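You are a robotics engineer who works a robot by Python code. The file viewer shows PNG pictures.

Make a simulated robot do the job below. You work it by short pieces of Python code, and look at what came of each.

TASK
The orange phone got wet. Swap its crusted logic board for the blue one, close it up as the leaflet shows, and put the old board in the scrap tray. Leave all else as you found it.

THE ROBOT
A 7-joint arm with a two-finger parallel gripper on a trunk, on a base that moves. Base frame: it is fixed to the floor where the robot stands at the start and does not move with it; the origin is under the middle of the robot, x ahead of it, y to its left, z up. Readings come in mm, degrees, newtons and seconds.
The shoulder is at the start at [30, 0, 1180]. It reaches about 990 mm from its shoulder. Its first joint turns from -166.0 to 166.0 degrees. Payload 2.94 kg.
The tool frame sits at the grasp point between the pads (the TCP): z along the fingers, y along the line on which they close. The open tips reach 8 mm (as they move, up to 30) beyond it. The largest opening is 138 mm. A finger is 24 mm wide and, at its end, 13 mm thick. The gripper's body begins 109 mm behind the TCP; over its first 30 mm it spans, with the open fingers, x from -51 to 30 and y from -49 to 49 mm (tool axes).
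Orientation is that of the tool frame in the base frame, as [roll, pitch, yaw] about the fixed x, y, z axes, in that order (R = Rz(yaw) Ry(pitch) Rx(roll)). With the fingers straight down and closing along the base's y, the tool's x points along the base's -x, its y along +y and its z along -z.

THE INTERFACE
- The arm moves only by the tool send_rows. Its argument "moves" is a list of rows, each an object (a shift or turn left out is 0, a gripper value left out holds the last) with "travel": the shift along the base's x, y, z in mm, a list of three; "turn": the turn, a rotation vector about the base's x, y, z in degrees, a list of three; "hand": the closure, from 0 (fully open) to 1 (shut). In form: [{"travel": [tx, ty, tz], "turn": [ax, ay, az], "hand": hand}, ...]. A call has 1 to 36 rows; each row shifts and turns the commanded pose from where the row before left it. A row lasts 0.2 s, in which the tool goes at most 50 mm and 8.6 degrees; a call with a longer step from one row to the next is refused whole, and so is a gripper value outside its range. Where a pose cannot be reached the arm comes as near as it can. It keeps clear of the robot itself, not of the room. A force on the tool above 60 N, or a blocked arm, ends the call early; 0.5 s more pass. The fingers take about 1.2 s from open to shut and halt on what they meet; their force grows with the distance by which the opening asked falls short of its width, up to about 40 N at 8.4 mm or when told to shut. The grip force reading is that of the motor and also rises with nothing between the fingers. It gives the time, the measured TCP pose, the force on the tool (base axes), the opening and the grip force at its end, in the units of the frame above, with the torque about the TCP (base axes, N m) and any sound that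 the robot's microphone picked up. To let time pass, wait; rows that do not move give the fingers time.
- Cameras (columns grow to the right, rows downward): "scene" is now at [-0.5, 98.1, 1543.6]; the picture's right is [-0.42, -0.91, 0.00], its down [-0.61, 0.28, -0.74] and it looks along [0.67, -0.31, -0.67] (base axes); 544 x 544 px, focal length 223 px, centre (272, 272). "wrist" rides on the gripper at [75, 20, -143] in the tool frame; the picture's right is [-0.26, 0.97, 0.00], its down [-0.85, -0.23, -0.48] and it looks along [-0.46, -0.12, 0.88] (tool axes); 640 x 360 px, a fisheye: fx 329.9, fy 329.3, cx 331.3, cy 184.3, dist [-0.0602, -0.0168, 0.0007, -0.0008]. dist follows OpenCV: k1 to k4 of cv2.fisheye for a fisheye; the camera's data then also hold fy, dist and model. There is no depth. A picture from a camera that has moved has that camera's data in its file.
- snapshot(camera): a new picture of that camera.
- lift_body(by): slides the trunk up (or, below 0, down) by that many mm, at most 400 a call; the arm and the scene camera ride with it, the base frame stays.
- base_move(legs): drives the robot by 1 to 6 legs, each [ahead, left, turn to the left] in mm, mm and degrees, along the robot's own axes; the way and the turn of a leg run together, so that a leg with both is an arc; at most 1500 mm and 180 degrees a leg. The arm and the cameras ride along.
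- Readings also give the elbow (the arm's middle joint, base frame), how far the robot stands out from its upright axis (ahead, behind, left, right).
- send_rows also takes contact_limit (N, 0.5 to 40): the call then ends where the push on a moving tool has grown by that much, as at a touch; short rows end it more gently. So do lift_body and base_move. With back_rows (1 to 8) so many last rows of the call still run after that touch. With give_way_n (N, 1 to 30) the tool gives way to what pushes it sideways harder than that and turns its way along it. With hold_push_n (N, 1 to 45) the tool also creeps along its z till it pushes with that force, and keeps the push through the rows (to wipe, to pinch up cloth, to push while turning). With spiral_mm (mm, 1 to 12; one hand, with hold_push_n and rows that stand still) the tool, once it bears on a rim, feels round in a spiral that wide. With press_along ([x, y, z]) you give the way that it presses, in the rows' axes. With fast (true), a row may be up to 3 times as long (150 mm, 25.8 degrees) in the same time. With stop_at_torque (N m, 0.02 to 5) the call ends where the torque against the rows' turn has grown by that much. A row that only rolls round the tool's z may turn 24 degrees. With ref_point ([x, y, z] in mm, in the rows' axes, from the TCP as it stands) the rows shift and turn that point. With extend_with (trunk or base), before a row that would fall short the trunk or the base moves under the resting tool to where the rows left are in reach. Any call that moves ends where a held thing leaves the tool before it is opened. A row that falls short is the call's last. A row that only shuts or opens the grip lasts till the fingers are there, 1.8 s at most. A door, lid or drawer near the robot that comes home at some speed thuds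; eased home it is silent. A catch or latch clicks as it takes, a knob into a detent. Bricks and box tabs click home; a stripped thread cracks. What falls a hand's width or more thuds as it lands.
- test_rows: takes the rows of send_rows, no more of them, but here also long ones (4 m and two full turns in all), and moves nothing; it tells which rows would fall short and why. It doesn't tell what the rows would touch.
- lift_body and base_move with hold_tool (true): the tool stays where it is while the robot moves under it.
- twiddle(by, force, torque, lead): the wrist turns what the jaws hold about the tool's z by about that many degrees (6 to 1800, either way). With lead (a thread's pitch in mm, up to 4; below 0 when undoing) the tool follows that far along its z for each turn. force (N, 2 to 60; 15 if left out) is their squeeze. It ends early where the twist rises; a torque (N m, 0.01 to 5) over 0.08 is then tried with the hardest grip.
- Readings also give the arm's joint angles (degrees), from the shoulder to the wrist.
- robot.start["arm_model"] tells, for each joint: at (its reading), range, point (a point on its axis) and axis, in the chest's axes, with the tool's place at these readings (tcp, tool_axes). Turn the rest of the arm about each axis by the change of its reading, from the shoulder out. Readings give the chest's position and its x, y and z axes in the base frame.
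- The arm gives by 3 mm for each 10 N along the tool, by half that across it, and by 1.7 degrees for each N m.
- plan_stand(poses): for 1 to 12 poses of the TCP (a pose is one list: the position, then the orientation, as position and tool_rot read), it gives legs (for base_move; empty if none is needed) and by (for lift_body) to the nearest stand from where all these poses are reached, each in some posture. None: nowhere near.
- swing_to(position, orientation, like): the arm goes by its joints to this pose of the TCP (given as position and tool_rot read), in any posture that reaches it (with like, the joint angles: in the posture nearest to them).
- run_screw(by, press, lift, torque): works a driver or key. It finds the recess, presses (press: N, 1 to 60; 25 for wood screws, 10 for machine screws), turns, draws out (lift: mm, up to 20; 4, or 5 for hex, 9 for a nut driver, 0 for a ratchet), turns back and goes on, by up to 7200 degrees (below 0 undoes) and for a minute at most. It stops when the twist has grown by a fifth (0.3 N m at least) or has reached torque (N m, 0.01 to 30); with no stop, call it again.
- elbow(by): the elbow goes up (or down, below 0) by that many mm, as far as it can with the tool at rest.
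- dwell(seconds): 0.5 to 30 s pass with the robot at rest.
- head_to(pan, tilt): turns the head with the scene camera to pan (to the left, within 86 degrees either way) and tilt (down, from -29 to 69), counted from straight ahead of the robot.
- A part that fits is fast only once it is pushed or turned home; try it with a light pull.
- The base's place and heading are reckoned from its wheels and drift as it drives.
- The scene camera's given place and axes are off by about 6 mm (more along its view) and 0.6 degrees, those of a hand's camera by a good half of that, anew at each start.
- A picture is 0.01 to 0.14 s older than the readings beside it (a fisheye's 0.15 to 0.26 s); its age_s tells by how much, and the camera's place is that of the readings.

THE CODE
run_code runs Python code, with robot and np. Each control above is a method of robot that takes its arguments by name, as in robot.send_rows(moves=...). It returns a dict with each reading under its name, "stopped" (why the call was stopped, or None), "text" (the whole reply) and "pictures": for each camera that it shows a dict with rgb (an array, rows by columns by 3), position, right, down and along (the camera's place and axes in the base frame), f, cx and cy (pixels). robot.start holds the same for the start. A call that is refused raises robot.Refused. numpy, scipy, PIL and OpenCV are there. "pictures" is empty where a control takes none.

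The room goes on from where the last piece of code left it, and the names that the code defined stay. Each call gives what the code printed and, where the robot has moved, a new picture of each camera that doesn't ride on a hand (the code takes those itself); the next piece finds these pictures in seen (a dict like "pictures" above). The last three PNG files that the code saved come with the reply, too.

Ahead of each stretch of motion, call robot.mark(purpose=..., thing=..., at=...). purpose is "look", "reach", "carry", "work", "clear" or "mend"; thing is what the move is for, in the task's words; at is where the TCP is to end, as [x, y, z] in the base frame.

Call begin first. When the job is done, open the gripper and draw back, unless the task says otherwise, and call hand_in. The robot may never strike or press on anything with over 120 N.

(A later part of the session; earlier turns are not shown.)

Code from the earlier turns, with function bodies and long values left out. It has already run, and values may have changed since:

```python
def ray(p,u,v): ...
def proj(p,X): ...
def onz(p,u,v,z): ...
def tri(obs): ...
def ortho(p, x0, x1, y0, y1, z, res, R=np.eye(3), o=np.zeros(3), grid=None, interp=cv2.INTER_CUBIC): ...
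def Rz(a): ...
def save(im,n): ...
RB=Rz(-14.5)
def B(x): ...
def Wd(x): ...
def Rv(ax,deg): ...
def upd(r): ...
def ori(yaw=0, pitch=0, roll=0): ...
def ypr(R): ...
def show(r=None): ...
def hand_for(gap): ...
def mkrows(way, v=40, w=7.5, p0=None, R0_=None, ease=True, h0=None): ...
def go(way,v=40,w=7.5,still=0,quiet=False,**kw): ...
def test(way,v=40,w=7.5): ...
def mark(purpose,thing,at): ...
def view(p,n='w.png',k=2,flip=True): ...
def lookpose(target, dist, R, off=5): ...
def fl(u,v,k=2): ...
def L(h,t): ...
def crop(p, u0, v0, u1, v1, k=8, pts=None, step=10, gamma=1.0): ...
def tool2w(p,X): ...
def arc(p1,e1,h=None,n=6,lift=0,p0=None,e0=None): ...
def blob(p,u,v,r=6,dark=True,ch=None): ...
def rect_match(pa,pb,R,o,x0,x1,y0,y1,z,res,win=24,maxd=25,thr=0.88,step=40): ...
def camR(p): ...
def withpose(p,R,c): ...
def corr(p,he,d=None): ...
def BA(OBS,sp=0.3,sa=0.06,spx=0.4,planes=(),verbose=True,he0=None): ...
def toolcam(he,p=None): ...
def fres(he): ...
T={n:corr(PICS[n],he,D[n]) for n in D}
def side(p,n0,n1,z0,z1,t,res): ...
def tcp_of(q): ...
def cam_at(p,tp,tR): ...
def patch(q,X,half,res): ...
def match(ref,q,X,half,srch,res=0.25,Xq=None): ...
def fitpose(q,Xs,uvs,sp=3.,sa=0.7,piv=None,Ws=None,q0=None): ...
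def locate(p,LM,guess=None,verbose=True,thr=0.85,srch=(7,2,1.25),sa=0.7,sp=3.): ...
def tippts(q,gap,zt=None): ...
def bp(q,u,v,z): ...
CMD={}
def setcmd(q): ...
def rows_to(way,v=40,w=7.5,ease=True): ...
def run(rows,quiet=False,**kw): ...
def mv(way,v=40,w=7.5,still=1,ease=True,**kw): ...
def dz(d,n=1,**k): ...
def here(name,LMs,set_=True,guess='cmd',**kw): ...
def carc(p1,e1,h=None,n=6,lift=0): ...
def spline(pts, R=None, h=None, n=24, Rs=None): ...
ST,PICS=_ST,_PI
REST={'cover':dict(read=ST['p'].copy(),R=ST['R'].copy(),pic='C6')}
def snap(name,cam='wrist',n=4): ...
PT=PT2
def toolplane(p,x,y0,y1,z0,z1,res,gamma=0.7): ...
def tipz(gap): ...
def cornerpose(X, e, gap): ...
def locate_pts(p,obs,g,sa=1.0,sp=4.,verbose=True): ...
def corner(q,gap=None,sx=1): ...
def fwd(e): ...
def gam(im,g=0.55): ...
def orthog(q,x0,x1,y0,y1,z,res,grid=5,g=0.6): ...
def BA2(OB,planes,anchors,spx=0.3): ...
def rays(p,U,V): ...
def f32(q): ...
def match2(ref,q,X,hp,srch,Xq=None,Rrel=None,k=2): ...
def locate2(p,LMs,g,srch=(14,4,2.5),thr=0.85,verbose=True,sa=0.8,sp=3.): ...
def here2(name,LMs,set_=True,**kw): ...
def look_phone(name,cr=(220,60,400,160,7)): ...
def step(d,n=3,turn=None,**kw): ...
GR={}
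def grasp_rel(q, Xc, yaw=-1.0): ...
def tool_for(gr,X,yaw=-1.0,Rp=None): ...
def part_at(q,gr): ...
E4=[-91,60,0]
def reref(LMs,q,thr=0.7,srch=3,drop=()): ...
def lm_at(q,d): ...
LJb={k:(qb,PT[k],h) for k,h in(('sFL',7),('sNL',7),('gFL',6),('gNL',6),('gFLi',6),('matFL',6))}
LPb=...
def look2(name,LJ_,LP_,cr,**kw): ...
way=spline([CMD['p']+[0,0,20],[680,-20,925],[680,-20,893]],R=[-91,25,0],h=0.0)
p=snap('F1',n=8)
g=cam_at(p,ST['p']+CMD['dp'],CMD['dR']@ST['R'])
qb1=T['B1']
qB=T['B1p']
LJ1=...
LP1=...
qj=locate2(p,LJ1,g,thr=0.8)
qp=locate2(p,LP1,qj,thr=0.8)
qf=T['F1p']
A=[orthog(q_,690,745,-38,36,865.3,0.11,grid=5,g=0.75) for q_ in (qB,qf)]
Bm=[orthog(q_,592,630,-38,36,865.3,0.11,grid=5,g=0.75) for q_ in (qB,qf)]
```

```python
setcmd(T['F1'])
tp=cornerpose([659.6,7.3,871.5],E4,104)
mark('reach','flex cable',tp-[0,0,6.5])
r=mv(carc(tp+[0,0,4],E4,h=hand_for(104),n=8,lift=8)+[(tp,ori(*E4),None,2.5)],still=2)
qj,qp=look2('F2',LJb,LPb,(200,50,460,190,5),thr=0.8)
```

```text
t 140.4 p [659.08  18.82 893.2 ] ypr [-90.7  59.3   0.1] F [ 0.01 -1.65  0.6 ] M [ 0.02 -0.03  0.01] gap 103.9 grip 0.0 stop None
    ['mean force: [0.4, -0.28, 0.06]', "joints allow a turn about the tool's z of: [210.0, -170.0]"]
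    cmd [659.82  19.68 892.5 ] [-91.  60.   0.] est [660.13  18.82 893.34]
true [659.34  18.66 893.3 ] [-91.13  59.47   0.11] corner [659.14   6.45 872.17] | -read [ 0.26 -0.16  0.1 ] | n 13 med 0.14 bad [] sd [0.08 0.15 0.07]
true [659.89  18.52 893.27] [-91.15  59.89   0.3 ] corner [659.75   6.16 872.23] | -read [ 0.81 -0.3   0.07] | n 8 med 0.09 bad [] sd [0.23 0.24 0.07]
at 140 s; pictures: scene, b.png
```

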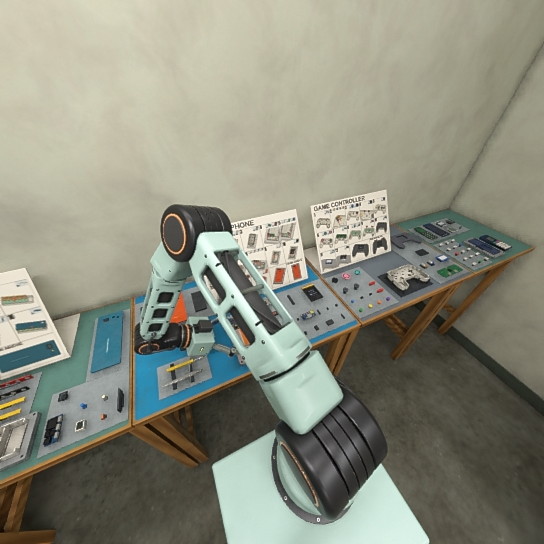

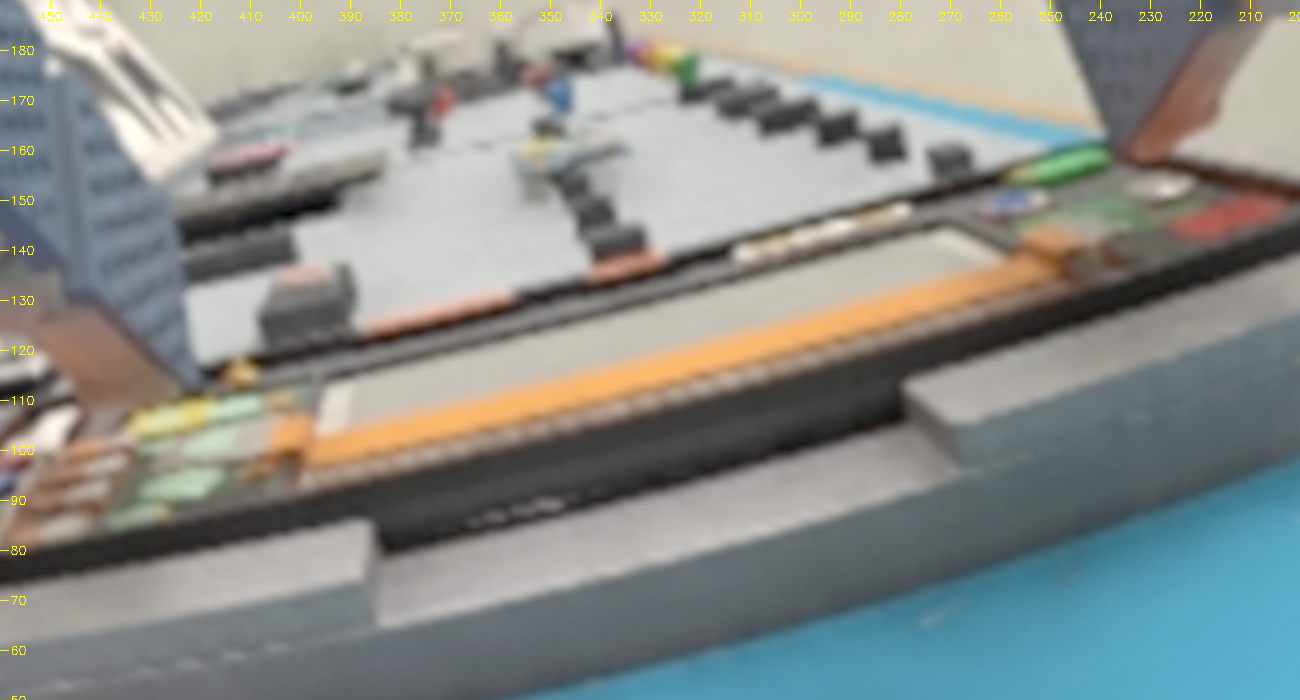

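```python
setcmd(qj)
tp=cornerpose([659.2,7.6,864.8],E4,98.5)
r=run(rows_to([(tp,ori(*E4))],v=1.5)+[{}],contact_limit=3)
r=run([{'hand':hand_for(95.5)},{},{},{}])
qj,qp=look2('F3',LJb,LPb,(200,50,460,190,5),thr=0.8)
```

```text
t 142.1 p [660.37  21.43 885.8 ] ypr [-90.4  59.7  -0.2] F [ 0.61 -0.77  0.7 ] M [ 0.01 -0.04  0.  ] gap 103.9 grip 0.0 stop None
    ["joints allow a turn about the tool's z of: [210.0, -170.0]"]
    cmd [659.44  21.23 886.53] [-91.  60.  -0.] est [660.63  21.27 885.9 ]
t 143.3 p [660.15  21.47 886.8 ] ypr [-90.5  59.8  -0.1] F [ 1.87 -0.03  2.4 ] M [-0.03 -0.03  0.01] gap 98.4 grip 11.7 stop None
    ['mean force: [0.51, 0.14, 2.16]', "joints allow a turn about the tool's z of: [210.0, -170.0]"]
    cmd [659.44  21.23 886.53] [-91.  60.  -0.] est [660.41  21.31 886.9 ]
true [660.14  22.19 886.56] [-90.93  59.98  -0.12] corner [659.88   8.54 864.82] | -read [-0.01  0.72 -0.24] | n 10 med 0.27 bad [] sd [0.09 0.19 0.09]
true [660.84  21.55 886.75] [-90.82  59.85  -0.06] corner [660.62   7.95 864.97] | -read [ 0.69  0.08 -0.05] | n 5 med 0.05 bad [] sd [0.28 0.29 0.08]
at 143 s; pictures: scene, b.png
```

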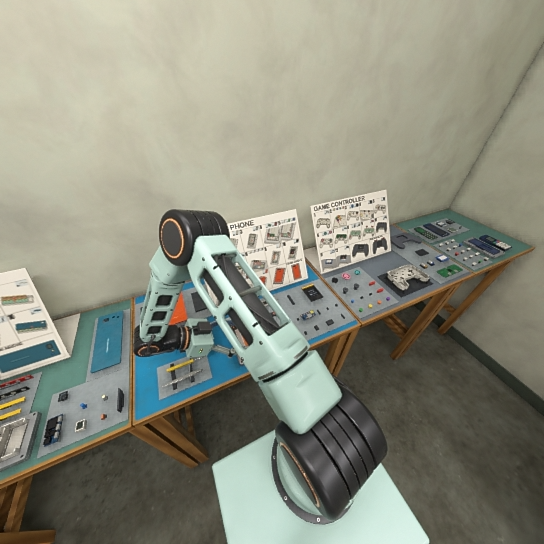

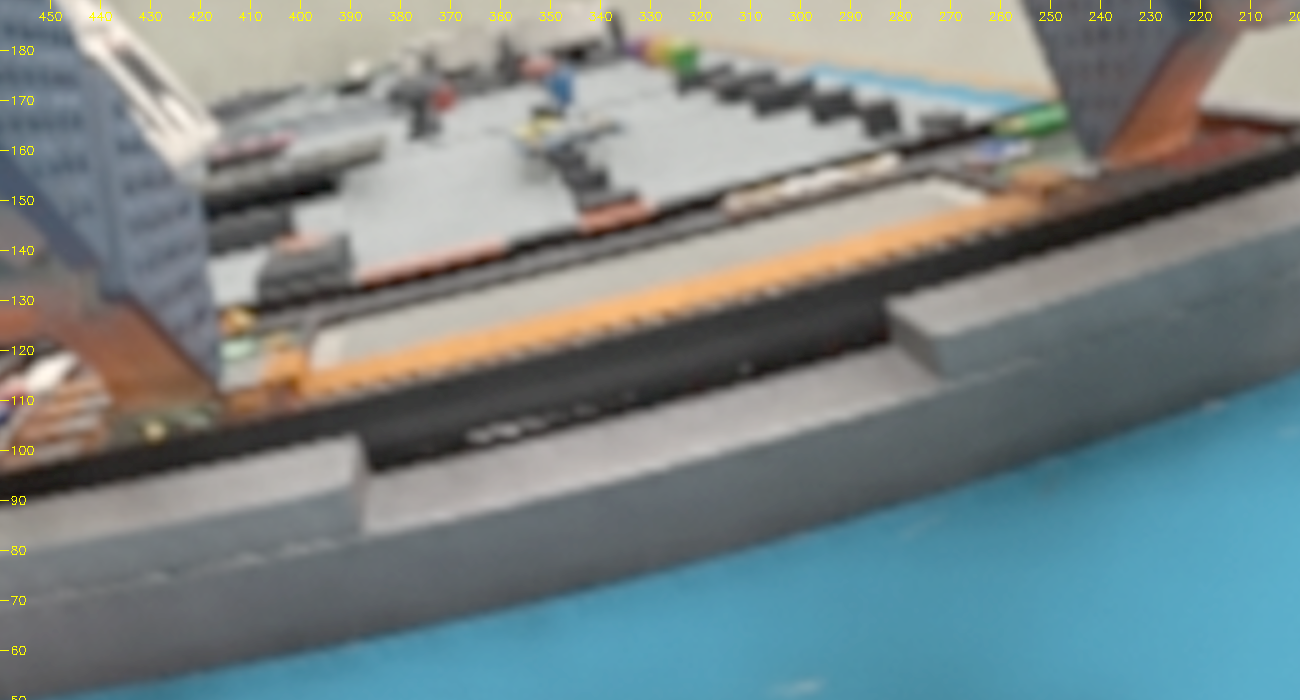

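```python
setcmd(qj)
mark('carry','flex cable',CMD['p']+[0,0,12])
r=run(dz(4,4)+dz(8,3)+[{},{}],contact_limit=10)
qj,qp=look2('F4',LJb,LPb,(200,50,460,190,5),thr=0.8)
```

```text
t 145.3 p [660.83  21.65 899.1 ] ypr [-90.4  59.7  -0.3] F [-0.08  0.29  0.5 ] M [-0.01 -0.02 -0.04] gap 98.4 grip 11.9 stop None
    ['mean force: [0.17, -0.12, -0.21]', "joints allow a turn about the tool's z of: [210.0, -170.0]"]
    cmd [660.14  22.19 898.56] [-90.93  59.98  -0.12] est [660.82  22.36 898.86]
true [660.13  22.35 898.1 ] [-90.91  59.99  -0.22] corner [659.82   8.7  876.36] | -read [-0.7  0.7 -1. ] | n 11 med 0.16 bad [] sd [0.1  0.17 0.09]
true [660.68  21.86 897.89] [-90.83  60.24  -0.08] corner [660.44   8.12 876.21] | -read [-0.15  0.22 -1.21] | n 7 med 0.05 bad [] sd [0.26 0.24 0.07]
at 145 s; pictures: scene, b.png
```

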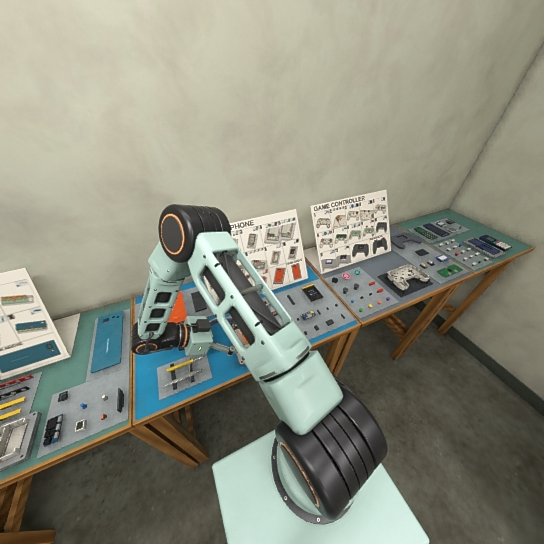

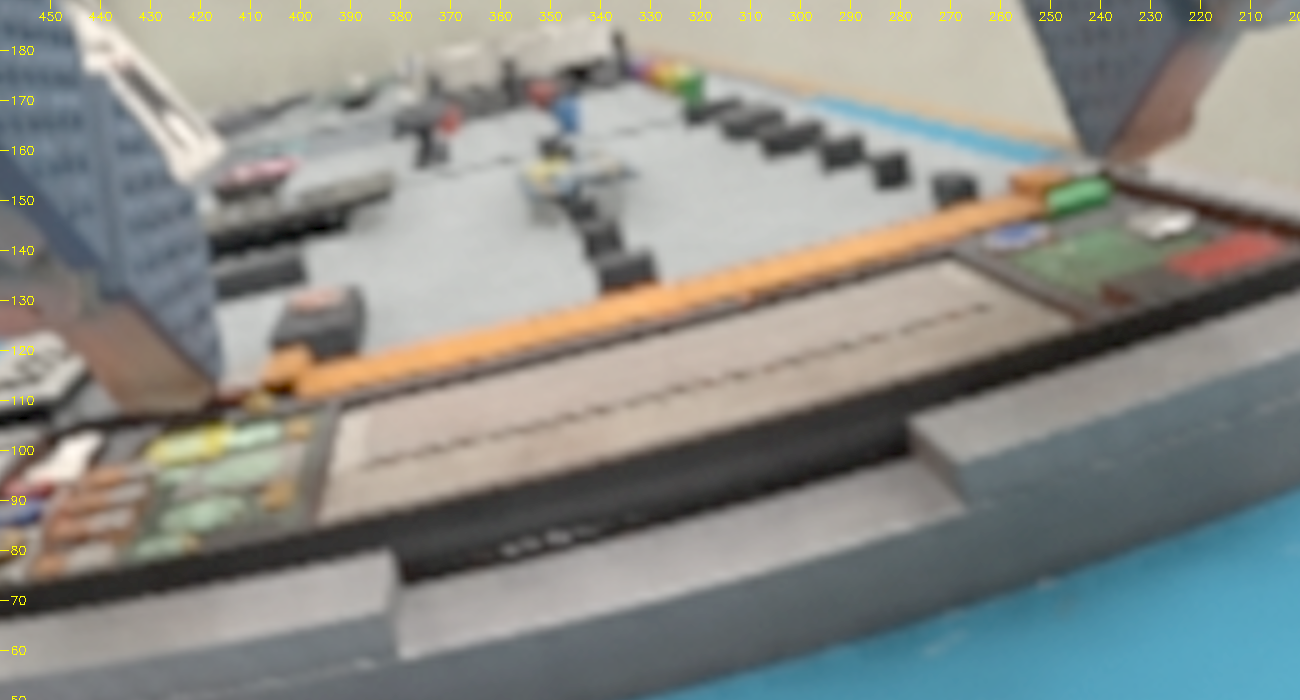

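```python
setcmd(qj)
GR['flex']=grasp_rel(T['F3p'],[660.4,9.0,864.5])
RF=np.array([743.5,-218,858.8])
tp,R=tool_for(GR['flex'],RF+[0,0,6]); print(tp,ypr(R))
mark('carry','flex cable',tp-[0,0,6])
way=spline([CMD['p']+[0,0,18],tp+[0,0,32],tp],R=ypr(R))
rows=rows_to(way,v=35);print(robot.test_rows(moves=rows+dz(-8))['text'])
r=run(rows+[{},{}])
p=snap('F5');view(p)
g=cam_at(p,ST['p']+CMD['dp'],CMD['dR']@ST['R'])
RFk=np.array([[768.5,-213.8,858.8],[719,-213.2,858.8],[768.5,-222.3,858.8],[719,-221.7,858.8]])
save(crop(p,210,70,440,180,5.5,pts=proj(g,RFk@RB.T),gamma=0.7),'b.png')
```

```text
[ 743.94 -205.45  887.05] [-90.82  59.85  -0.06]
every row is in reach
t 147.7 p [ 743.35 -207.18  887.1 ] ypr [-90.6  59.8   0.4] F [-0.32  0.02  0.1 ] M [-0.01  0.02 -0.03] gap 98.4 grip 11.6 stop None
    ['mean force: [0.07, -0.36, -0.28]', "joints allow a turn about the tool's z of: [190.0, -150.0]"]
    cmd [ 743.94 -205.45  887.05] [-90.82  59.85  -0.06] est [ 742.65 -206.48  886.1 ]
at 148 s; pictures: scene, w.png, b.png
```

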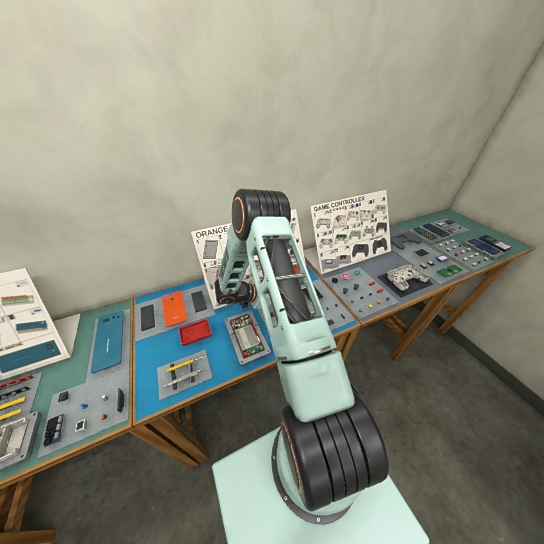

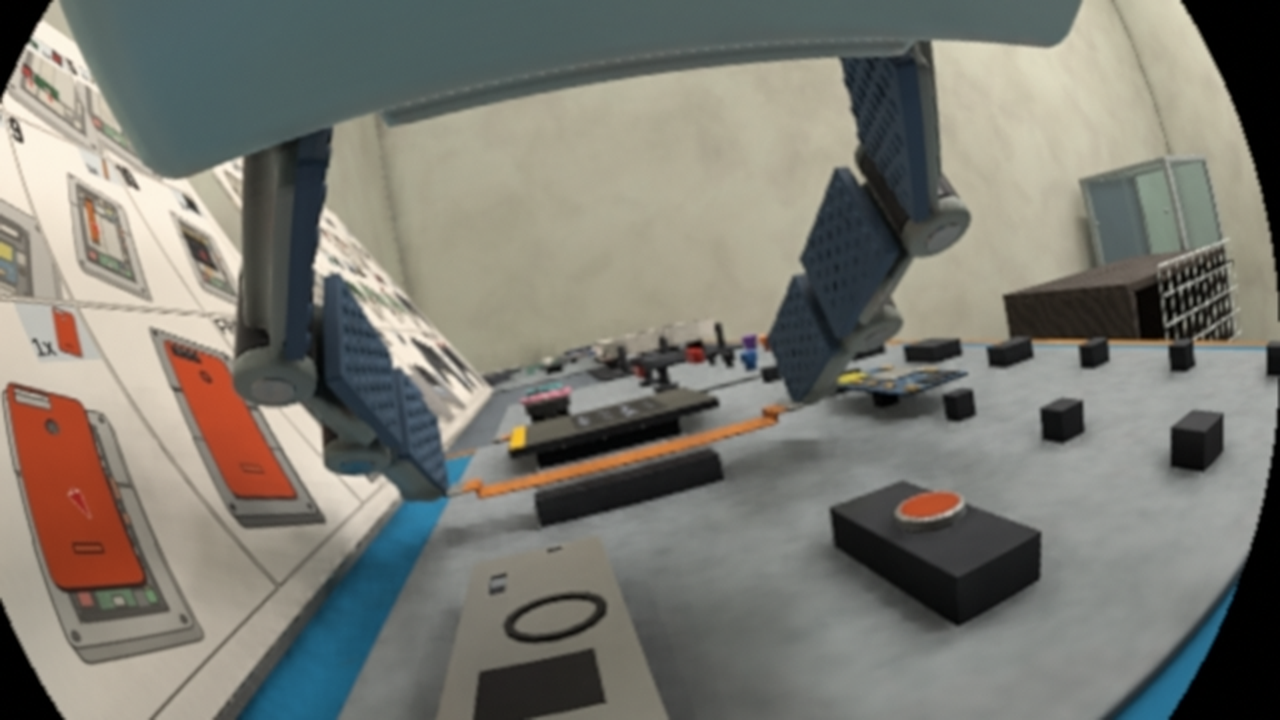

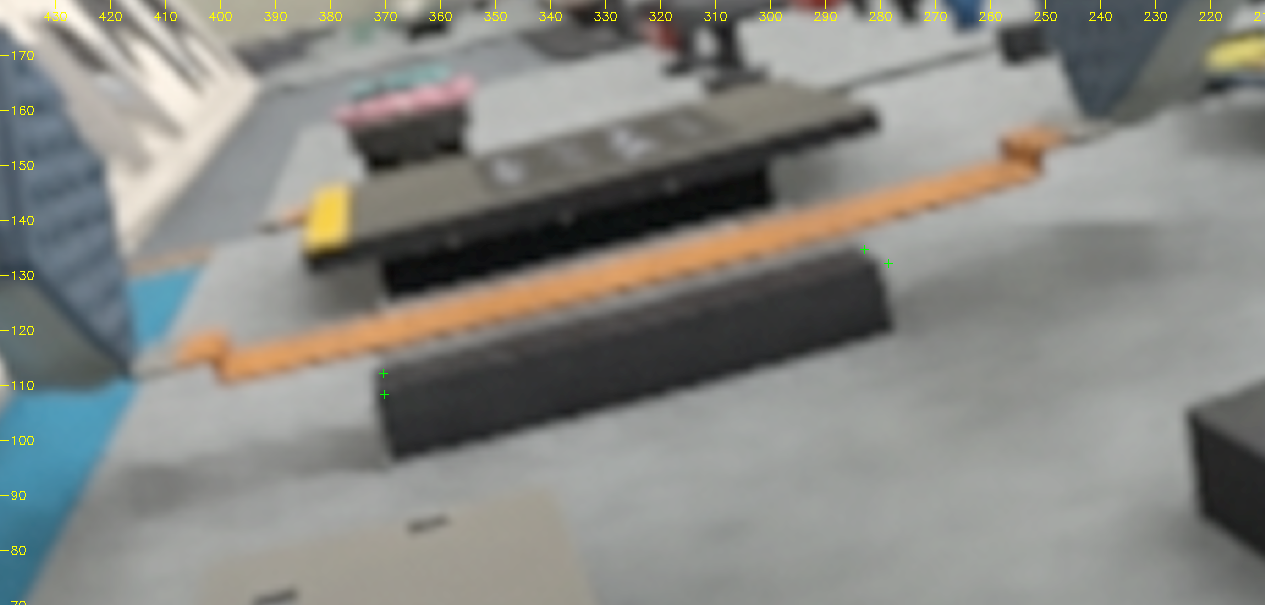

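```python
p=PICS['F5']
PT.update(rF1=np.array([768.5,-213.8,858.8]),rF2=np.array([719,-213.2,858.8]),rF1b=np.array([768.5,-213.8,850.8]),rF2b=np.array([719,-213.2,850.8]),rA4=np.array([702.5,-149.2,858.8]),rA1b=np.array([718.6,-109.5,850.8]))
obs=dict(rF1=(371.5,109),rF2=(280.7,132),rF1b=(368.7,96),rF2b=(277.7,120),rA1=fl(957,576),rA2=fl(1040,534),rA3=fl(831,508),rA4=fl(902,482),rA1b=fl(957,624))
q=locate_pts(p,obs,g,sa=0.5);T['F5']=q;print(part_at(q,GR['flex']))
```

```text
true [ 742.56 -205.54  885.46] [-90.6   60.18  -1.09] minus read [-0.79  1.64 -1.64] res {'rF1': [0.2, 1.1], 'rF2': [-0.3, 0.9], 'rF1b': [-0.7, -0.2], 'rF2b': [-0.1, -1.2], 'rA1': [-0.3, -0.0], 'rA2': [0.4, 1.4], 'rA3': [1.6, -0.2], 'rA4': [1.1, 0.0], 'rA1b': [-0.5, -1.6]}
(array([ 741.77, -218.21,  863.28]), array([-1.67,  0.51, -0.34]))
at 148 s; pictures: none, as the robot has not moved
```

```python
CMD['dp']=q['true_p']-q['tp'];CMD['p']=q['true_p'].copy()
r=run([{'travel':list(Wd([0.7,0,-1.0]))}]*2+dz(-4.8,8),contact_limit=2)
r=run([{},{}],quiet=True)
p=snap('F6');save(crop(p,210,70,440,180,5.5,gamma=0.7),'b.png')
```

```text
t 149.9 p [ 745.96 -206.09  884.2 ] ypr [-90.6  59.8   0.4] F [-0.13  1.31 -0.1 ] M [-0.02  0.01 -0.04] gap 98.4 grip 11.7 stop stopped in row 9: the force on the tool changed by as much as was asked; the commanded pose now lies on the row's line, as far along as the tool got
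    ["joints allow a turn about the tool's z of: [190.0, -150.0]", "stopped in row 9: the force on the tool changed by as much as was asked; the commanded pose now lies on the row's line, as far along as the tool got"]
    cmd [ 745.17 -204.45  882.56] [-91.11  60.08   0.48] est [ 745.17 -204.45  882.56]
at 150 s; pictures: scene, b.png
```

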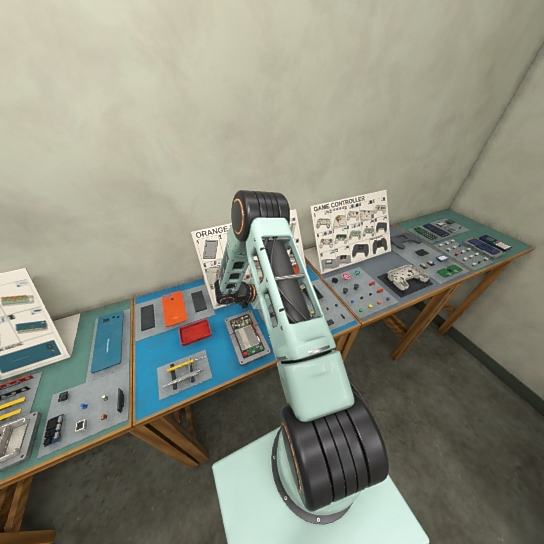

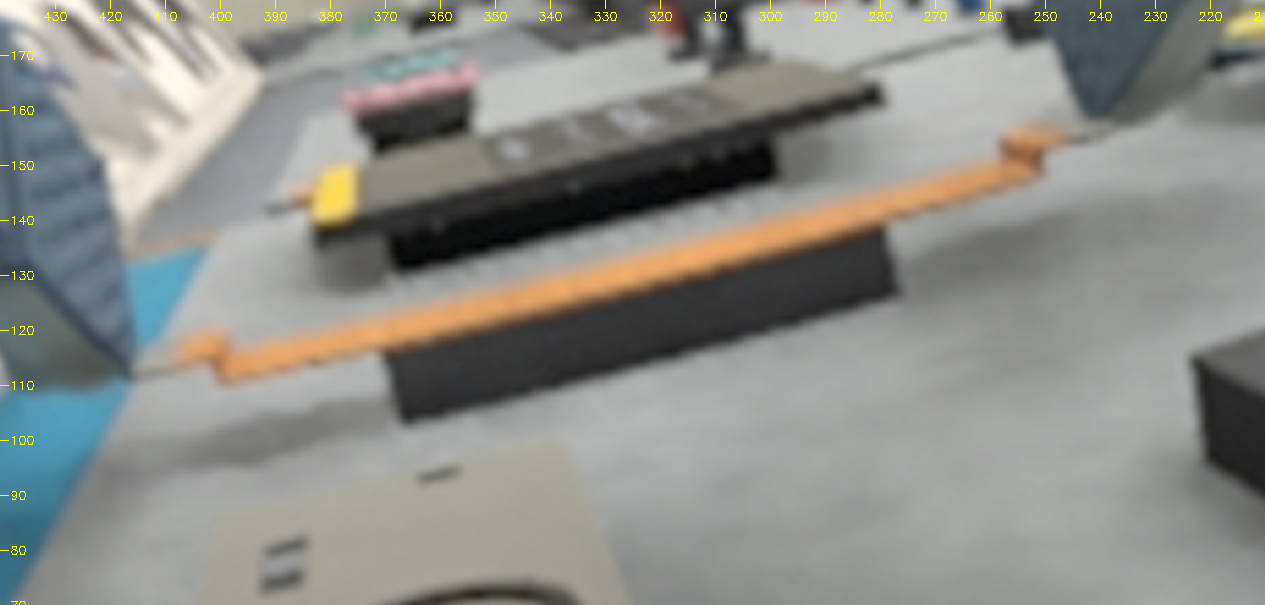

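```python
import dis,io,sys
def sd(f):
    out=[]
    for i in dis.get_instructions(f):
        if i.opname in('RESUME','PRECALL','PUSH_NULL','CACHE','COPY_FREE_VARS','MAKE_CELL','NOP'): continue
        o=i.opname.replace('LOAD_FAST','').replace('LOAD_GLOBAL','').replace('LOAD_CONST','#').replace('LOAD_METHOD','.').replace('LOAD_ATTR','.').replace('STORE_FAST','=>').replace('BINARY_SUBSCR','[]').replace('BINARY_OP','').replace('LOAD_DEREF','').replace('POP_JUMP_FORWARD_IF_','J').replace('POP_JUMP_IF_','J')
        a=i.argrepr.replace('NULL + ','').replace(' + NULL','').replace('NULL|self + ','').replace(' + NULL|self','')
        if o=='CALL': a=str(i.arg)
        out.append(o+a)
    return ' '.join(out)
for k in ['mv','dz','run','rows_to','spline','carc','step','snap','setcmd','cornerpose','corner','fwd','mark','tcp_of','grasp_rel','tool_for','part_at']:
    print(k,':',sd(globals()[k]),'\n')
```

```text
mv : run rows_to _way, v _w, ease CALL4 range still CALL1 GET_ITER _AND_CLEAR_ SWAP BUILD_LIST SWAP GET_ITER FOR_ITERto L2 =>_ BUILD_MAP LIST_APPEND JUMP_BACKWARDto L1 END_FOR POP_TOP SWAP =>_ + BUILD_TUPLE BUILD_MAP kw DICT_MERGE CALL_FUNCTION_EX RETURN_VALUE SWAP POP_TOP SWAP =>_ RERAISE 

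dz : range n CALL1 GET_ITER _AND_CLEAR_ SWAP BUILD_LIST SWAP GET_ITER FOR_ITERto L2 =>_ dict #() #'travel' #0 #0 _d, n / BUILD_LIST BUILD_MAP k DICT_MERGE CALL_FUNCTION_EX LIST_APPEND JUMP_BACKWARDto L1 END_FOR POP_TOP SWAP =>_ RETURN_VALUE SWAP POP_TOP SWAP =>_ RERAISE 

run : rows TO_BOOL EXTENDED_ARG JFALSEto L5 rows #None #36 BINARY_SLICE =>part upd robot .send_rows #() #'moves' part BUILD_MAP kw DICT_MERGE CALL_FUNCTION_EX CALL1 =>_r, rows #36 #None BINARY_SLICE =>rows r #'stopped' [] TO_BOOL JFALSEto L2 ST #'p' [] CMD #'dp' [] + CMD #'p' STORE_SUBSCR CMD #'dR' [] ST #'R' [] @ CMD #'R' STORE_SUBSCR JUMP_FORWARDto L5 part GET_ITER FOR_ITERto L4 =>row CMD #'p' [] B row .get|self #'travel' BUILD_LIST #(0, 0, 0) LIST_EXTEND CALL2 CALL1 + CMD #'p' STORE_SUBSCR Rot .from_rotvec|self np .radians|self B row .get|self #'turn' BUILD_LIST #(0, 0, 0) LIST_EXTEND CALL2 CALL1 CALL1 CALL1 .as_matrix|self CALL0 CMD #'R' [] @ CMD #'R' STORE_SUBSCR JUMP_BACKWARDto L3 END_FOR POP_TOP rows TO_BOOL JFALSEto L5 EXTENDED_ARG JUMP_BACKWARDto L1 quiet TO_BOOL JTRUEto L6 show _CHECKr CALL1 POP_TOP print #'    cmd' CMD #'p' [] ypr CMD #'R' [] CALL1 #'est' ST #'p' [] CMD #'dp' [] + CALL5 POP_TOP _CHECKr RETURN_VALUE 

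rows_to : mkrows _way, v w CMD #'p' [] CMD #'R' [] ease #('p0', 'R0_', 'ease') CALL_KW RETURN_VALUE 

spline : #0 #('comb',) IMPORT_NAMEscipy.special IMPORT_FROMcomb =>comb POP_TOP np .array|self CMD #'p' [] BUILD_LIST pts GET_ITER _AND_CLEARx SWAP BUILD_LIST SWAP GET_ITER FOR_ITERto L2 =>x list x CALL1 LIST_APPEND JUMP_BACKWARDto L1 END_FOR POP_TOP SWAP =>x + float CALL2 =>P len P CALL1 #1 - =>k ypr CMD #'R' [] CALL1 =>_e0, R JNOT_NONEto L3 e0 JUMP_FORWARDto L4 np .array|self R float CALL2 =>e1 BUILD_LIST =>out np .linspace|self #0 #1 n #1 + CALL3 #1 #None BINARY_SLICE GET_ITER FOR_ITERto L10 =>u np .array|self range k #1 + CALL1 GET_ITER _AND_CLEARi SWAP BUILD_LIST SWAP GET_ITER FOR_ITERto L7 =>_i, comb _k, i CALL2 _u, i ** * #1 u - _k, i - ** * LIST_APPEND JUMP_BACKWARDto L6 END_FOR POP_TOP SWAP =>i CALL1 =>b np .clip|self u #0.08 - #0.8 / #0 #1 CALL3 =>s_ out .append|self _b, P @ ori _e0, e1 e0 - s_ * + CALL_FUNCTION_EX u #0.15 COMPARE_OPbool(>) JFALSEto L8 h JUMP_FORWARDto L9 #None BUILD_TUPLE CALL1 POP_TOP JUMP_BACKWARDto L5 END_FOR POP_TOP out RETURN_VALUE SWAP POP_TOP SWAP =>x RERAISE SWAP POP_TOP SWAP =>i RERAISE 

carc : arc _p1, e1 _h, n lift CMD #'p' [] ypr CMD #'R' [] CALL1 #('p0', 'e0') CALL_KW RETURN_VALUE 

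step : range n CALL1 GET_ITER _AND_CLEAR_ SWAP BUILD_LIST SWAP GET_ITER FOR_ITERto L4 =>_ #'travel' list Wd np .array|self d float CALL2 n / CALL1 CALL1 BUILD_MAP turn JNONEto L2 #'turn' list Wd np .array|self turn float CALL2 n / CALL1 CALL1 BUILD_MAP JUMP_FORWARDto L3 BUILD_MAP DICT_UPDATE LIST_APPEND JUMP_BACKWARDto L1 END_FOR POP_TOP SWAP =>_ BUILD_MAP BUILD_MAP BUILD_LIST + =>rows run rows BUILD_TUPLE #'quiet' #True BUILD_MAP kw DICT_MERGE CALL_FUNCTION_EX =>_r, r #'text' [] .split|self #'\n' CALL1 GET_ITER _AND_CLEARl SWAP BUILD_LIST SWAP GET_ITER FOR_ITERto L7 =>_l, l .startswith|self #'mean force' CALL1 TO_BOOL JTRUEto L6 JUMP_BACKWARDto L5 l LIST_APPEND JUMP_BACKWARDto L5 END_FOR POP_TOP =>mf =>l mf TO_BOOL JFALSEto L8 B eval mf #0 [] .split|self #':' CALL1 #1 [] CALL1 CALL1 JUMP_FORWARDto L9 ST #'f' [] =>_f, r #'text' [] .split|self #'\n' CALL1 GET_ITER _AND_CLEARl SWAP BUILD_LIST SWAP GET_ITER FOR_ITERto L12 =>_l, l .startswith|self #'heard' CALL1 TO_BOOL JTRUEto L11 JUMP_BACKWARDto L10 l LIST_APPEND JUMP_BACKWARDto L10 END_FOR POP_TOP =>hd =>l print #'cmd' CMD #'p' [] #'F' f #'M' B r #'moment' [] CALL1 #'gap' r #'finger_gap' [] #'grip' r #'gripper_force' [] _hd, r #'stopped' [] COPY TO_BOOL JTRUEto L13 POP_TOP #'' CALL12 POP_TOP f bool hd CALL1 r BUILD_TUPLE RETURN_VALUE SWAP POP_TOP SWAP =>_ RERAISE SWAP POP_TOP SWAP =>l RERAISE SWAP POP_TOP SWAP =>l RERAISE 

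snap : range n CALL1 GET_ITER _AND_CLEAR_ SWAP BUILD_LIST SWAP GET_ITER FOR_ITERto L2 =>_ robot .snapshot|self cam #('camera',) CALL_KW #'pictures' [] cam [] LIST_APPEND JUMP_BACKWARDto L1 END_FOR POP_TOP =>ps =>_ dict ps #-1 [] CALL1 =>p np .clip|self np .mean|self _ps, n #2 COMPARE_OPbool(>) JFALSEto L3 #1 JUMP_FORWARDto L4 #0 #None BINARY_SLICE GET_ITER _AND_CLEARx SWAP BUILD_LIST SWAP GET_ITER FOR_ITERto L6 =>_x, x #'rgb' [] .astype|self float CALL1 LIST_APPEND JUMP_BACKWARDto L5 END_FOR POP_TOP SWAP =>x #0 CALL2 #0.5 + #0 #255 CALL3 .astype|self np .uint8 CALL1 p #'rgb' STORE_SUBSCR ST #'p' [] .copy|self CALL0 p #'tp' STORE_SUBSCR ST #'R' [] .copy|self CALL0 p #'tR' STORE_SUBSCR ST #'r' [] #'finger_gap' [] p #'gap' STORE_SUBSCR p PICS name STORE_SUBSCR pickle .dump|self p open #'pic_' name + #'.pkl' + #'wb' CALL2 CALL2 POP_TOP p RETURN_VALUE SWAP POP_TOP SWAP =>_ RERAISE SWAP POP_TOP SWAP =>x RERAISE 

setcmd : q #'true_p' [] .copy|self CALL0 CMD #'p' STORE_SUBSCR q #'true_R' [] .copy|self CALL0 CMD #'R' STORE_SUBSCR q #'true_p' [] q #'tp' [] - CMD #'dp' STORE_SUBSCR q #'true_R' [] q #'tR' [] .T @ CMD #'dR' STORE_SUBSCR RETURN_CONSTNone 

cornerpose : ori e CALL_FUNCTION_EX =>_R, e #1 [] #0 COMPARE_OPbool(>=) JFALSEto L1 #1 JUMP_FORWARDto L2 #-1 =>sx np .array|self X float CALL2 R np .array|self sx #12 * #0 tipz gap CALL1 BUILD_LIST CALL1 @ - RETURN_VALUE 

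corner : gap JNOT_NONEto L1 q #'gap' [] JUMP_FORWARDto L2 gap =>_gap, q #'true_p' [] q #'true_R' [] np .array|self #12 sx * #0 tipz gap CALL1 BUILD_LIST CALL1 @ + RETURN_VALUE 

fwd : np .array|self np .cos|self np .radians|self e #0 [] CALL1 CALL1 np .sin|self np .radians|self e #0 [] CALL1 CALL1 #0 BUILD_LIST CALL1 RETURN_VALUE 

mark : robot .mark|self _purpose, thing Wd at CALL1 GET_ITER _AND_CLEARx SWAP BUILD_LIST SWAP GET_ITER FOR_ITERto L2 =>x round float x CALL1 #1 CALL2 LIST_APPEND JUMP_BACKWARDto L1 END_FOR POP_TOP SWAP =>x #('purpose', 'thing', 'at') CALL_KW POP_TOP RETURN_CONSTNone SWAP POP_TOP SWAP =>x RERAISE 

tcp_of : RB .T camR q CALL1 @ RTC .T @ =>R B q #'position' [] CALL1 R PTC @ - R BUILD_TUPLE RETURN_VALUE 

grasp_rel : dict q #'true_R' [] .T Rz yaw CALL1 @ q #'true_R' [] .T np .array|self Xc float CALL2 q #'true_p' [] - @ #('R', 'p') CALL_KW RETURN_VALUE 

tool_for : Rp JNOT_NONEto L1 Rz yaw CALL1 JUMP_FORWARDto L2 Rp gr #'R' [] .T @ =>R np .array|self X float CALL2 _R, gr #'p' [] @ - R BUILD_TUPLE RETURN_VALUE 

part_at : q #'true_p' [] q #'true_R' [] gr #'p' [] @ + Rot .from_matrix|self q #'true_R' [] gr #'R' [] @ CALL1 .as_euler|self #'ZYX' #True #('degrees',) CALL_KW BUILD_TUPLE RETURN_VALUE
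at 150 s; pictures: none, as the robot has not moved
```

```python
view(PICS['F6'],'a.png'); view(PICS['F1'],'b.png'); view(PICS['O1'],'c.png')
print(sd(mkrows)); print(sd(arc)); print(sd(view)); print(sd(crop))
```

```text
p0 JNOT_NONEto L1 ST #'p' [] .copy|self CALL0 JUMP_FORWARDto L2 np .array|self p0 float CALL2 =>_p, R0_ JNOT_NONEto L3 ST #'R' [] .copy|self CALL0 JUMP_FORWARDto L4 R0_ =>R p BUILD_LIST =>_P, R BUILD_LIST =>Rs #None BUILD_LIST =>H #0 BUILD_LIST =>T way GET_ITER EXTENDED_ARG FOR_ITERto L17 =>q q #0 [] JNOT_NONEto L6 P #-1 [] JUMP_FORWARDto L7 np .array|self q #0 [] float CALL2 =>pp len q CALL1 #2 COMPARE_OPbool(<) JTRUEto L8 q #1 [] JNOT_NONEto L9 Rs #-1 [] JUMP_FORWARDto L10 q #1 [] =>RR len q CALL1 #3 COMPARE_OPbool(>) JFALSEto L11 q #3 [] JUMP_FORWARDto L12 v =>vv np .degrees|self np .linalg .norm|self Rot .from_matrix|self _RR, Rs #-1 [] .T @ CALL1 .as_rotvec|self CALL0 CALL1 CALL1 =>a T .append|self T #-1 [] max np .linalg .norm|self _pp, P #-1 [] - CALL1 vv / a w / len way CALL1 #8 COMPARE_OPbool(<) JFALSEto L13 #0.2 JUMP_FORWARDto L14 #0.001 CALL3 + CALL1 POP_TOP P .append|self pp CALL1 POP_TOP Rs .append|self RR CALL1 POP_TOP H .append|self len q CALL1 #2 COMPARE_OPbool(>) JFALSEto L15 q #2 [] JUMP_FORWARDto L16 #None CALL1 POP_TOP EXTENDED_ARG JUMP_BACKWARDto L5 END_FOR POP_TOP T #-1 [] =>tot int np .ceil|self tot ease TO_BOOL JFALSEto L18 tot #1.5 COMPARE_OPbool(>) JFALSEto L18 #1.0 JUMP_FORWARDto L19 #0 + CALL1 CALL1 =>n np .ones|self n CALL1 =>wt ease TO_BOOL JFALSEto L20 n #3 COMPARE_OPbool(>=) JFALSEto L20 #0.5 COPY wt #0 STORE_SUBSCR wt #-1 STORE_SUBSCR np .cumsum|self wt CALL1 wt .sum|self CALL0 / tot * =>ts BUILD_LIST =>rows P #0 [] Rs #0 [] =>lR =>lp ts GET_ITER EXTENDED_ARG FOR_ITERto L27 =>t min max int np .searchsorted|self T t #1e-09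 - CALL2 CALL1 #1 CALL2 len T CALL1 #1 - CALL2 =>i t T i #1 - [] - T i [] T i #1 - [] - / =>u P i #1 - [] u P i [] P i #1 - [] - * + =>pp Rot .from_rotvec|self u Rot .from_matrix|self Rs i [] Rs i #1 - [] .T @ CALL1 .as_rotvec|self CALL0 * CALL1 .as_matrix|self CALL0 Rs i #1 - [] @ =>RR Wd pp lp - CALL1 GET_ITER _AND_CLEARx SWAP BUILD_LIST SWAP GET_ITER FOR_ITERto L23 =>x float x CALL1 LIST_APPEND JUMP_BACKWARDto L22 END_FOR POP_TOP SWAP =>x Wd np .degrees|self Rot .from_matrix|self RR lR .T @ CALL1 .as_rotvec|self CALL0 CALL1 CALL1 GET_ITER _AND_CLEARx SWAP BUILD_LIST SWAP GET_ITER FOR_ITERto L25 =>x float x CALL1 LIST_APPEND JUMP_BACKWARDto L24 END_FOR POP_TOP SWAP =>x #('travel', 'turn') BUILD_CONST_KEY_MAP =>row H i [] JNONEto L26 float H i [] CALL1 row #'hand' STORE_SUBSCR rows .append|self row CALL1 POP_TOP _pp, RR =>lR =>lp EXTENDED_ARG JUMP_BACKWARDto L21 END_FOR POP_TOP rows RETURN_VALUE SWAP POP_TOP SWAP =>x RERAISE SWAP POP_TOP SWAP =>x RERAISE
p0 JNOT_NONEto L1 ST #'p' [] JUMP_FORWARDto L2 np .array|self p0 float CALL2 =>_p0, e0 JNOT_NONEto L3 ypr ST #'R' [] CALL1 JUMP_FORWARDto L4 np .array|self e0 float CALL2 =>e0 np .array|self p1 float CALL2 =>p1 np .array|self e1 float CALL2 =>e1 np .linspace|self #0 #1 n #1 + CALL3 #1 #None BINARY_SLICE GET_ITER _AND_CLEARu SWAP BUILD_LIST SWAP GET_ITER FOR_ITERto L6 =>_u, p0 _p1, p0 - u * + np .array|self #0 #0 lift np .sin|self np .pi u * CALL1 * BUILD_LIST CALL1 + ori _e0, e1 e0 - u * + CALL_FUNCTION_EX h BUILD_TUPLE LIST_APPEND JUMP_BACKWARDto L5 END_FOR POP_TOP SWAP =>u RETURN_VALUE SWAP POP_TOP SWAP =>u RERAISE
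flip TO_BOOL JFALSEto L1 p #'rgb' [] #None #None #-1 BUILD_SLICE #None #None #-1 BUILD_SLICE BUILD_TUPLE [] JUMP_FORWARDto L2 p #'rgb' [] =>im Image .fromarray|self np .ascontiguousarray|self im CALL1 CALL1 .resize|self im .shape #1 [] k * im .shape #0 [] k * BUILD_TUPLE Image .LANCZOS CALL2 .save|self n CALL1 POP_TOP RETURN_CONSTNone
np .arange|self _u1, u0 #-1.0 k / CALL3 =>us np .arange|self _v1, v0 #-1.0 k / CALL3 =>vs np .meshgrid|self _us, vs CALL2 UNPACK_SEQUENCE =>_=>U, V cv2 .remap|self p #'rgb' [] U .astype|self np .float32 CALL1 V .astype|self np .float32 CALL1 cv2 .INTER_CUBIC CALL4 =>im gamma #1 COMPARE_OPbool(!=) JFALSEto L1 #255 im #255.0 / gamma ** * .astype|self np .uint8 CALL1 =>im im .copy|self CALL0 =>im np .arange|self np .ceil|self _u0, step / CALL1 step * _u1, step CALL3 GET_ITER FOR_ITERto L3 =>u int round _u1, u - k * CALL1 CALL1 =>c cv2 .line|self _im, c #0 BUILD_TUPLE c #8 BUILD_TUPLE #(255, 255, 0) #1 CALL5 POP_TOP cv2 .putText|self im #'%d' u % c #12 - #20 BUILD_TUPLE #0 #0.4 #(255, 255, 0) #1 CALL7 POP_TOP JUMP_BACKWARDto L2 END_FOR POP_TOP np .arange|self np .ceil|self _v0, step / CALL1 step * _v1, step CALL3 GET_ITER FOR_ITERto L5 =>v int round v1 v - k * CALL1 CALL1 =>c cv2 .line|self im #0 c BUILD_TUPLE #8 c BUILD_TUPLE #(255, 255, 0) #1 CALL5 POP_TOP cv2 .putText|self im #'%d' v % #10 c #4 + BUILD_TUPLE #0 #0.4 #(255, 255, 0) #1 CALL7 POP_TOP JUMP_BACKWARDto L4 END_FOR POP_TOP pts JNONEto L8 pts GET_ITER FOR_ITERto L7 UNPACK_SEQUENCE =>u =>v cv2 .drawMarker|self im int round _u1, u - k * CALL1 CALL1 int round v1 v - k * CALL1 CALL1 BUILD_TUPLE #(0, 255, 0) cv2 .MARKER_CROSS #9 #1 CALL6 POP_TOP JUMP_BACKWARDto L6 END_FOR POP_TOP im RETURN_VALUE
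at 150 s; pictures: a.png, b.png, c.png
```

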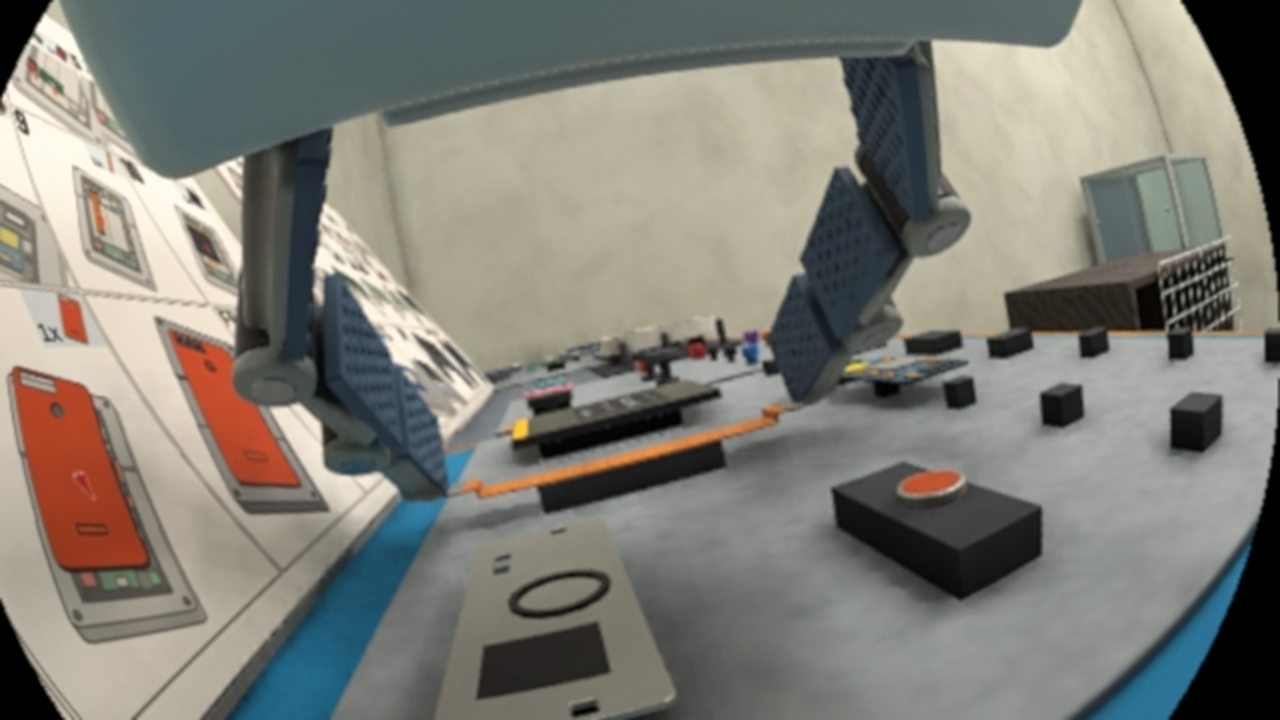

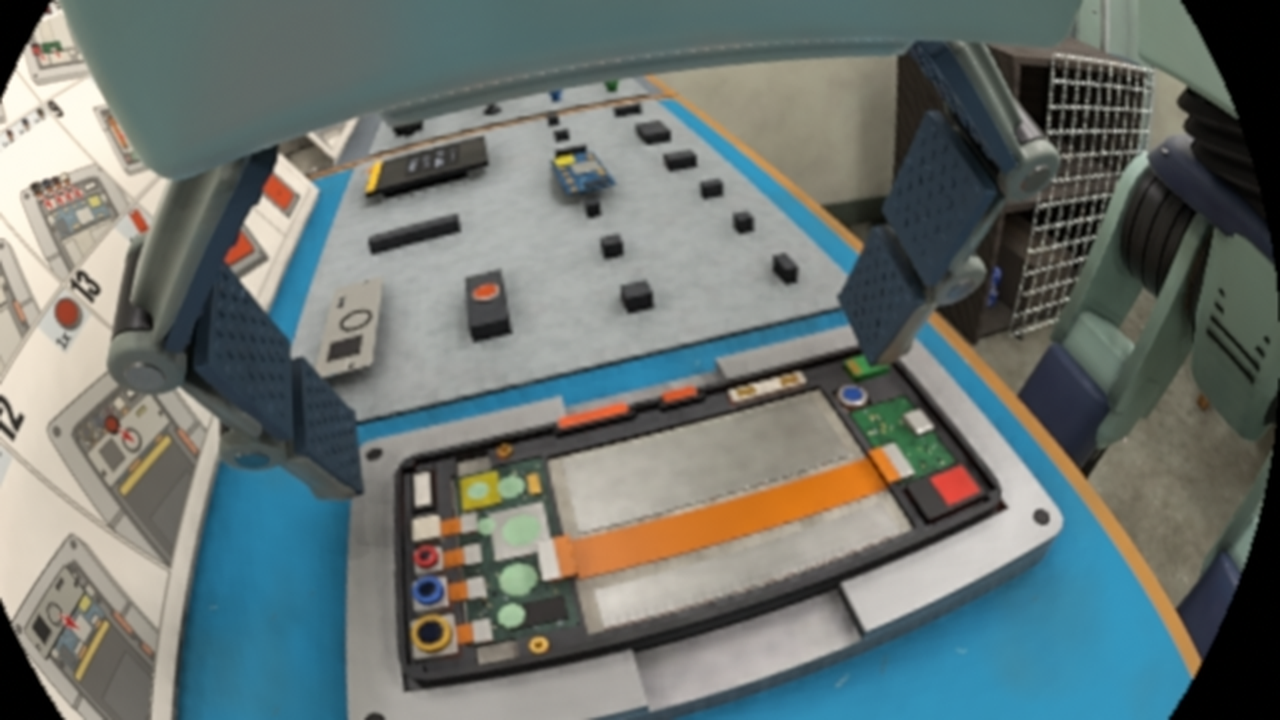

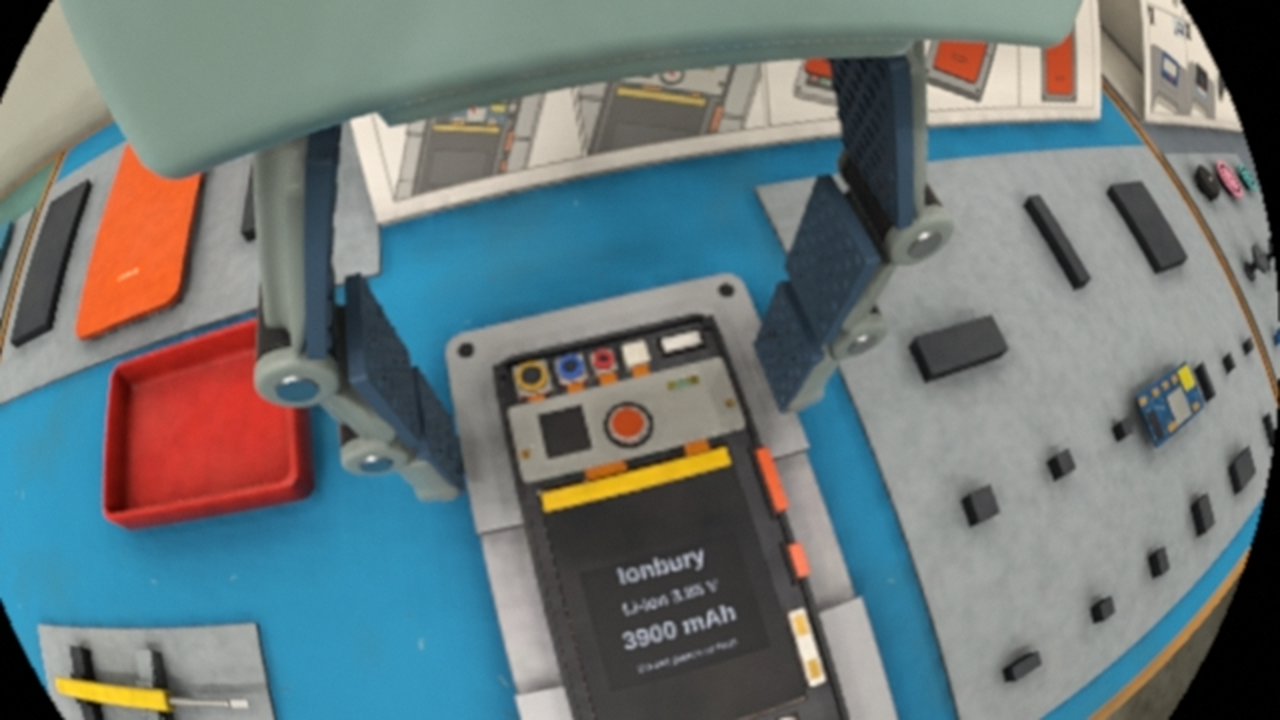

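```python
REST['flex']=dict(read=ST['p'].copy(),R=ST['R'].copy(),cmd=CMD['p'].copy(),cmdR=CMD['R'].copy(),pic='F6')
mark('clear','flex cable',CMD['p']+[0,0,12])
run([{'hand':hand_for(106)}]+dz(12,2)+[{},{}])
p=snap('F7'); view(p,'a.png')
```

```text
t 151.7 p [ 744.9  -207.19  896.3 ] ypr [-90.6  59.8   0.2] F [ 0.36  0.61 -0.1 ] M [-0.02  0.    0.01] gap 105.7 grip 0.0 stop None
    ['mean force: [0.45, 0.12, 0.16]', "joints allow a turn about the tool's z of: [190.0, -150.0]"]
    cmd [ 745.17 -204.45  894.56] [-91.11  60.08   0.48] est [ 744.12 -205.55  894.66]
at 152 s; pictures: scene, a.png
```

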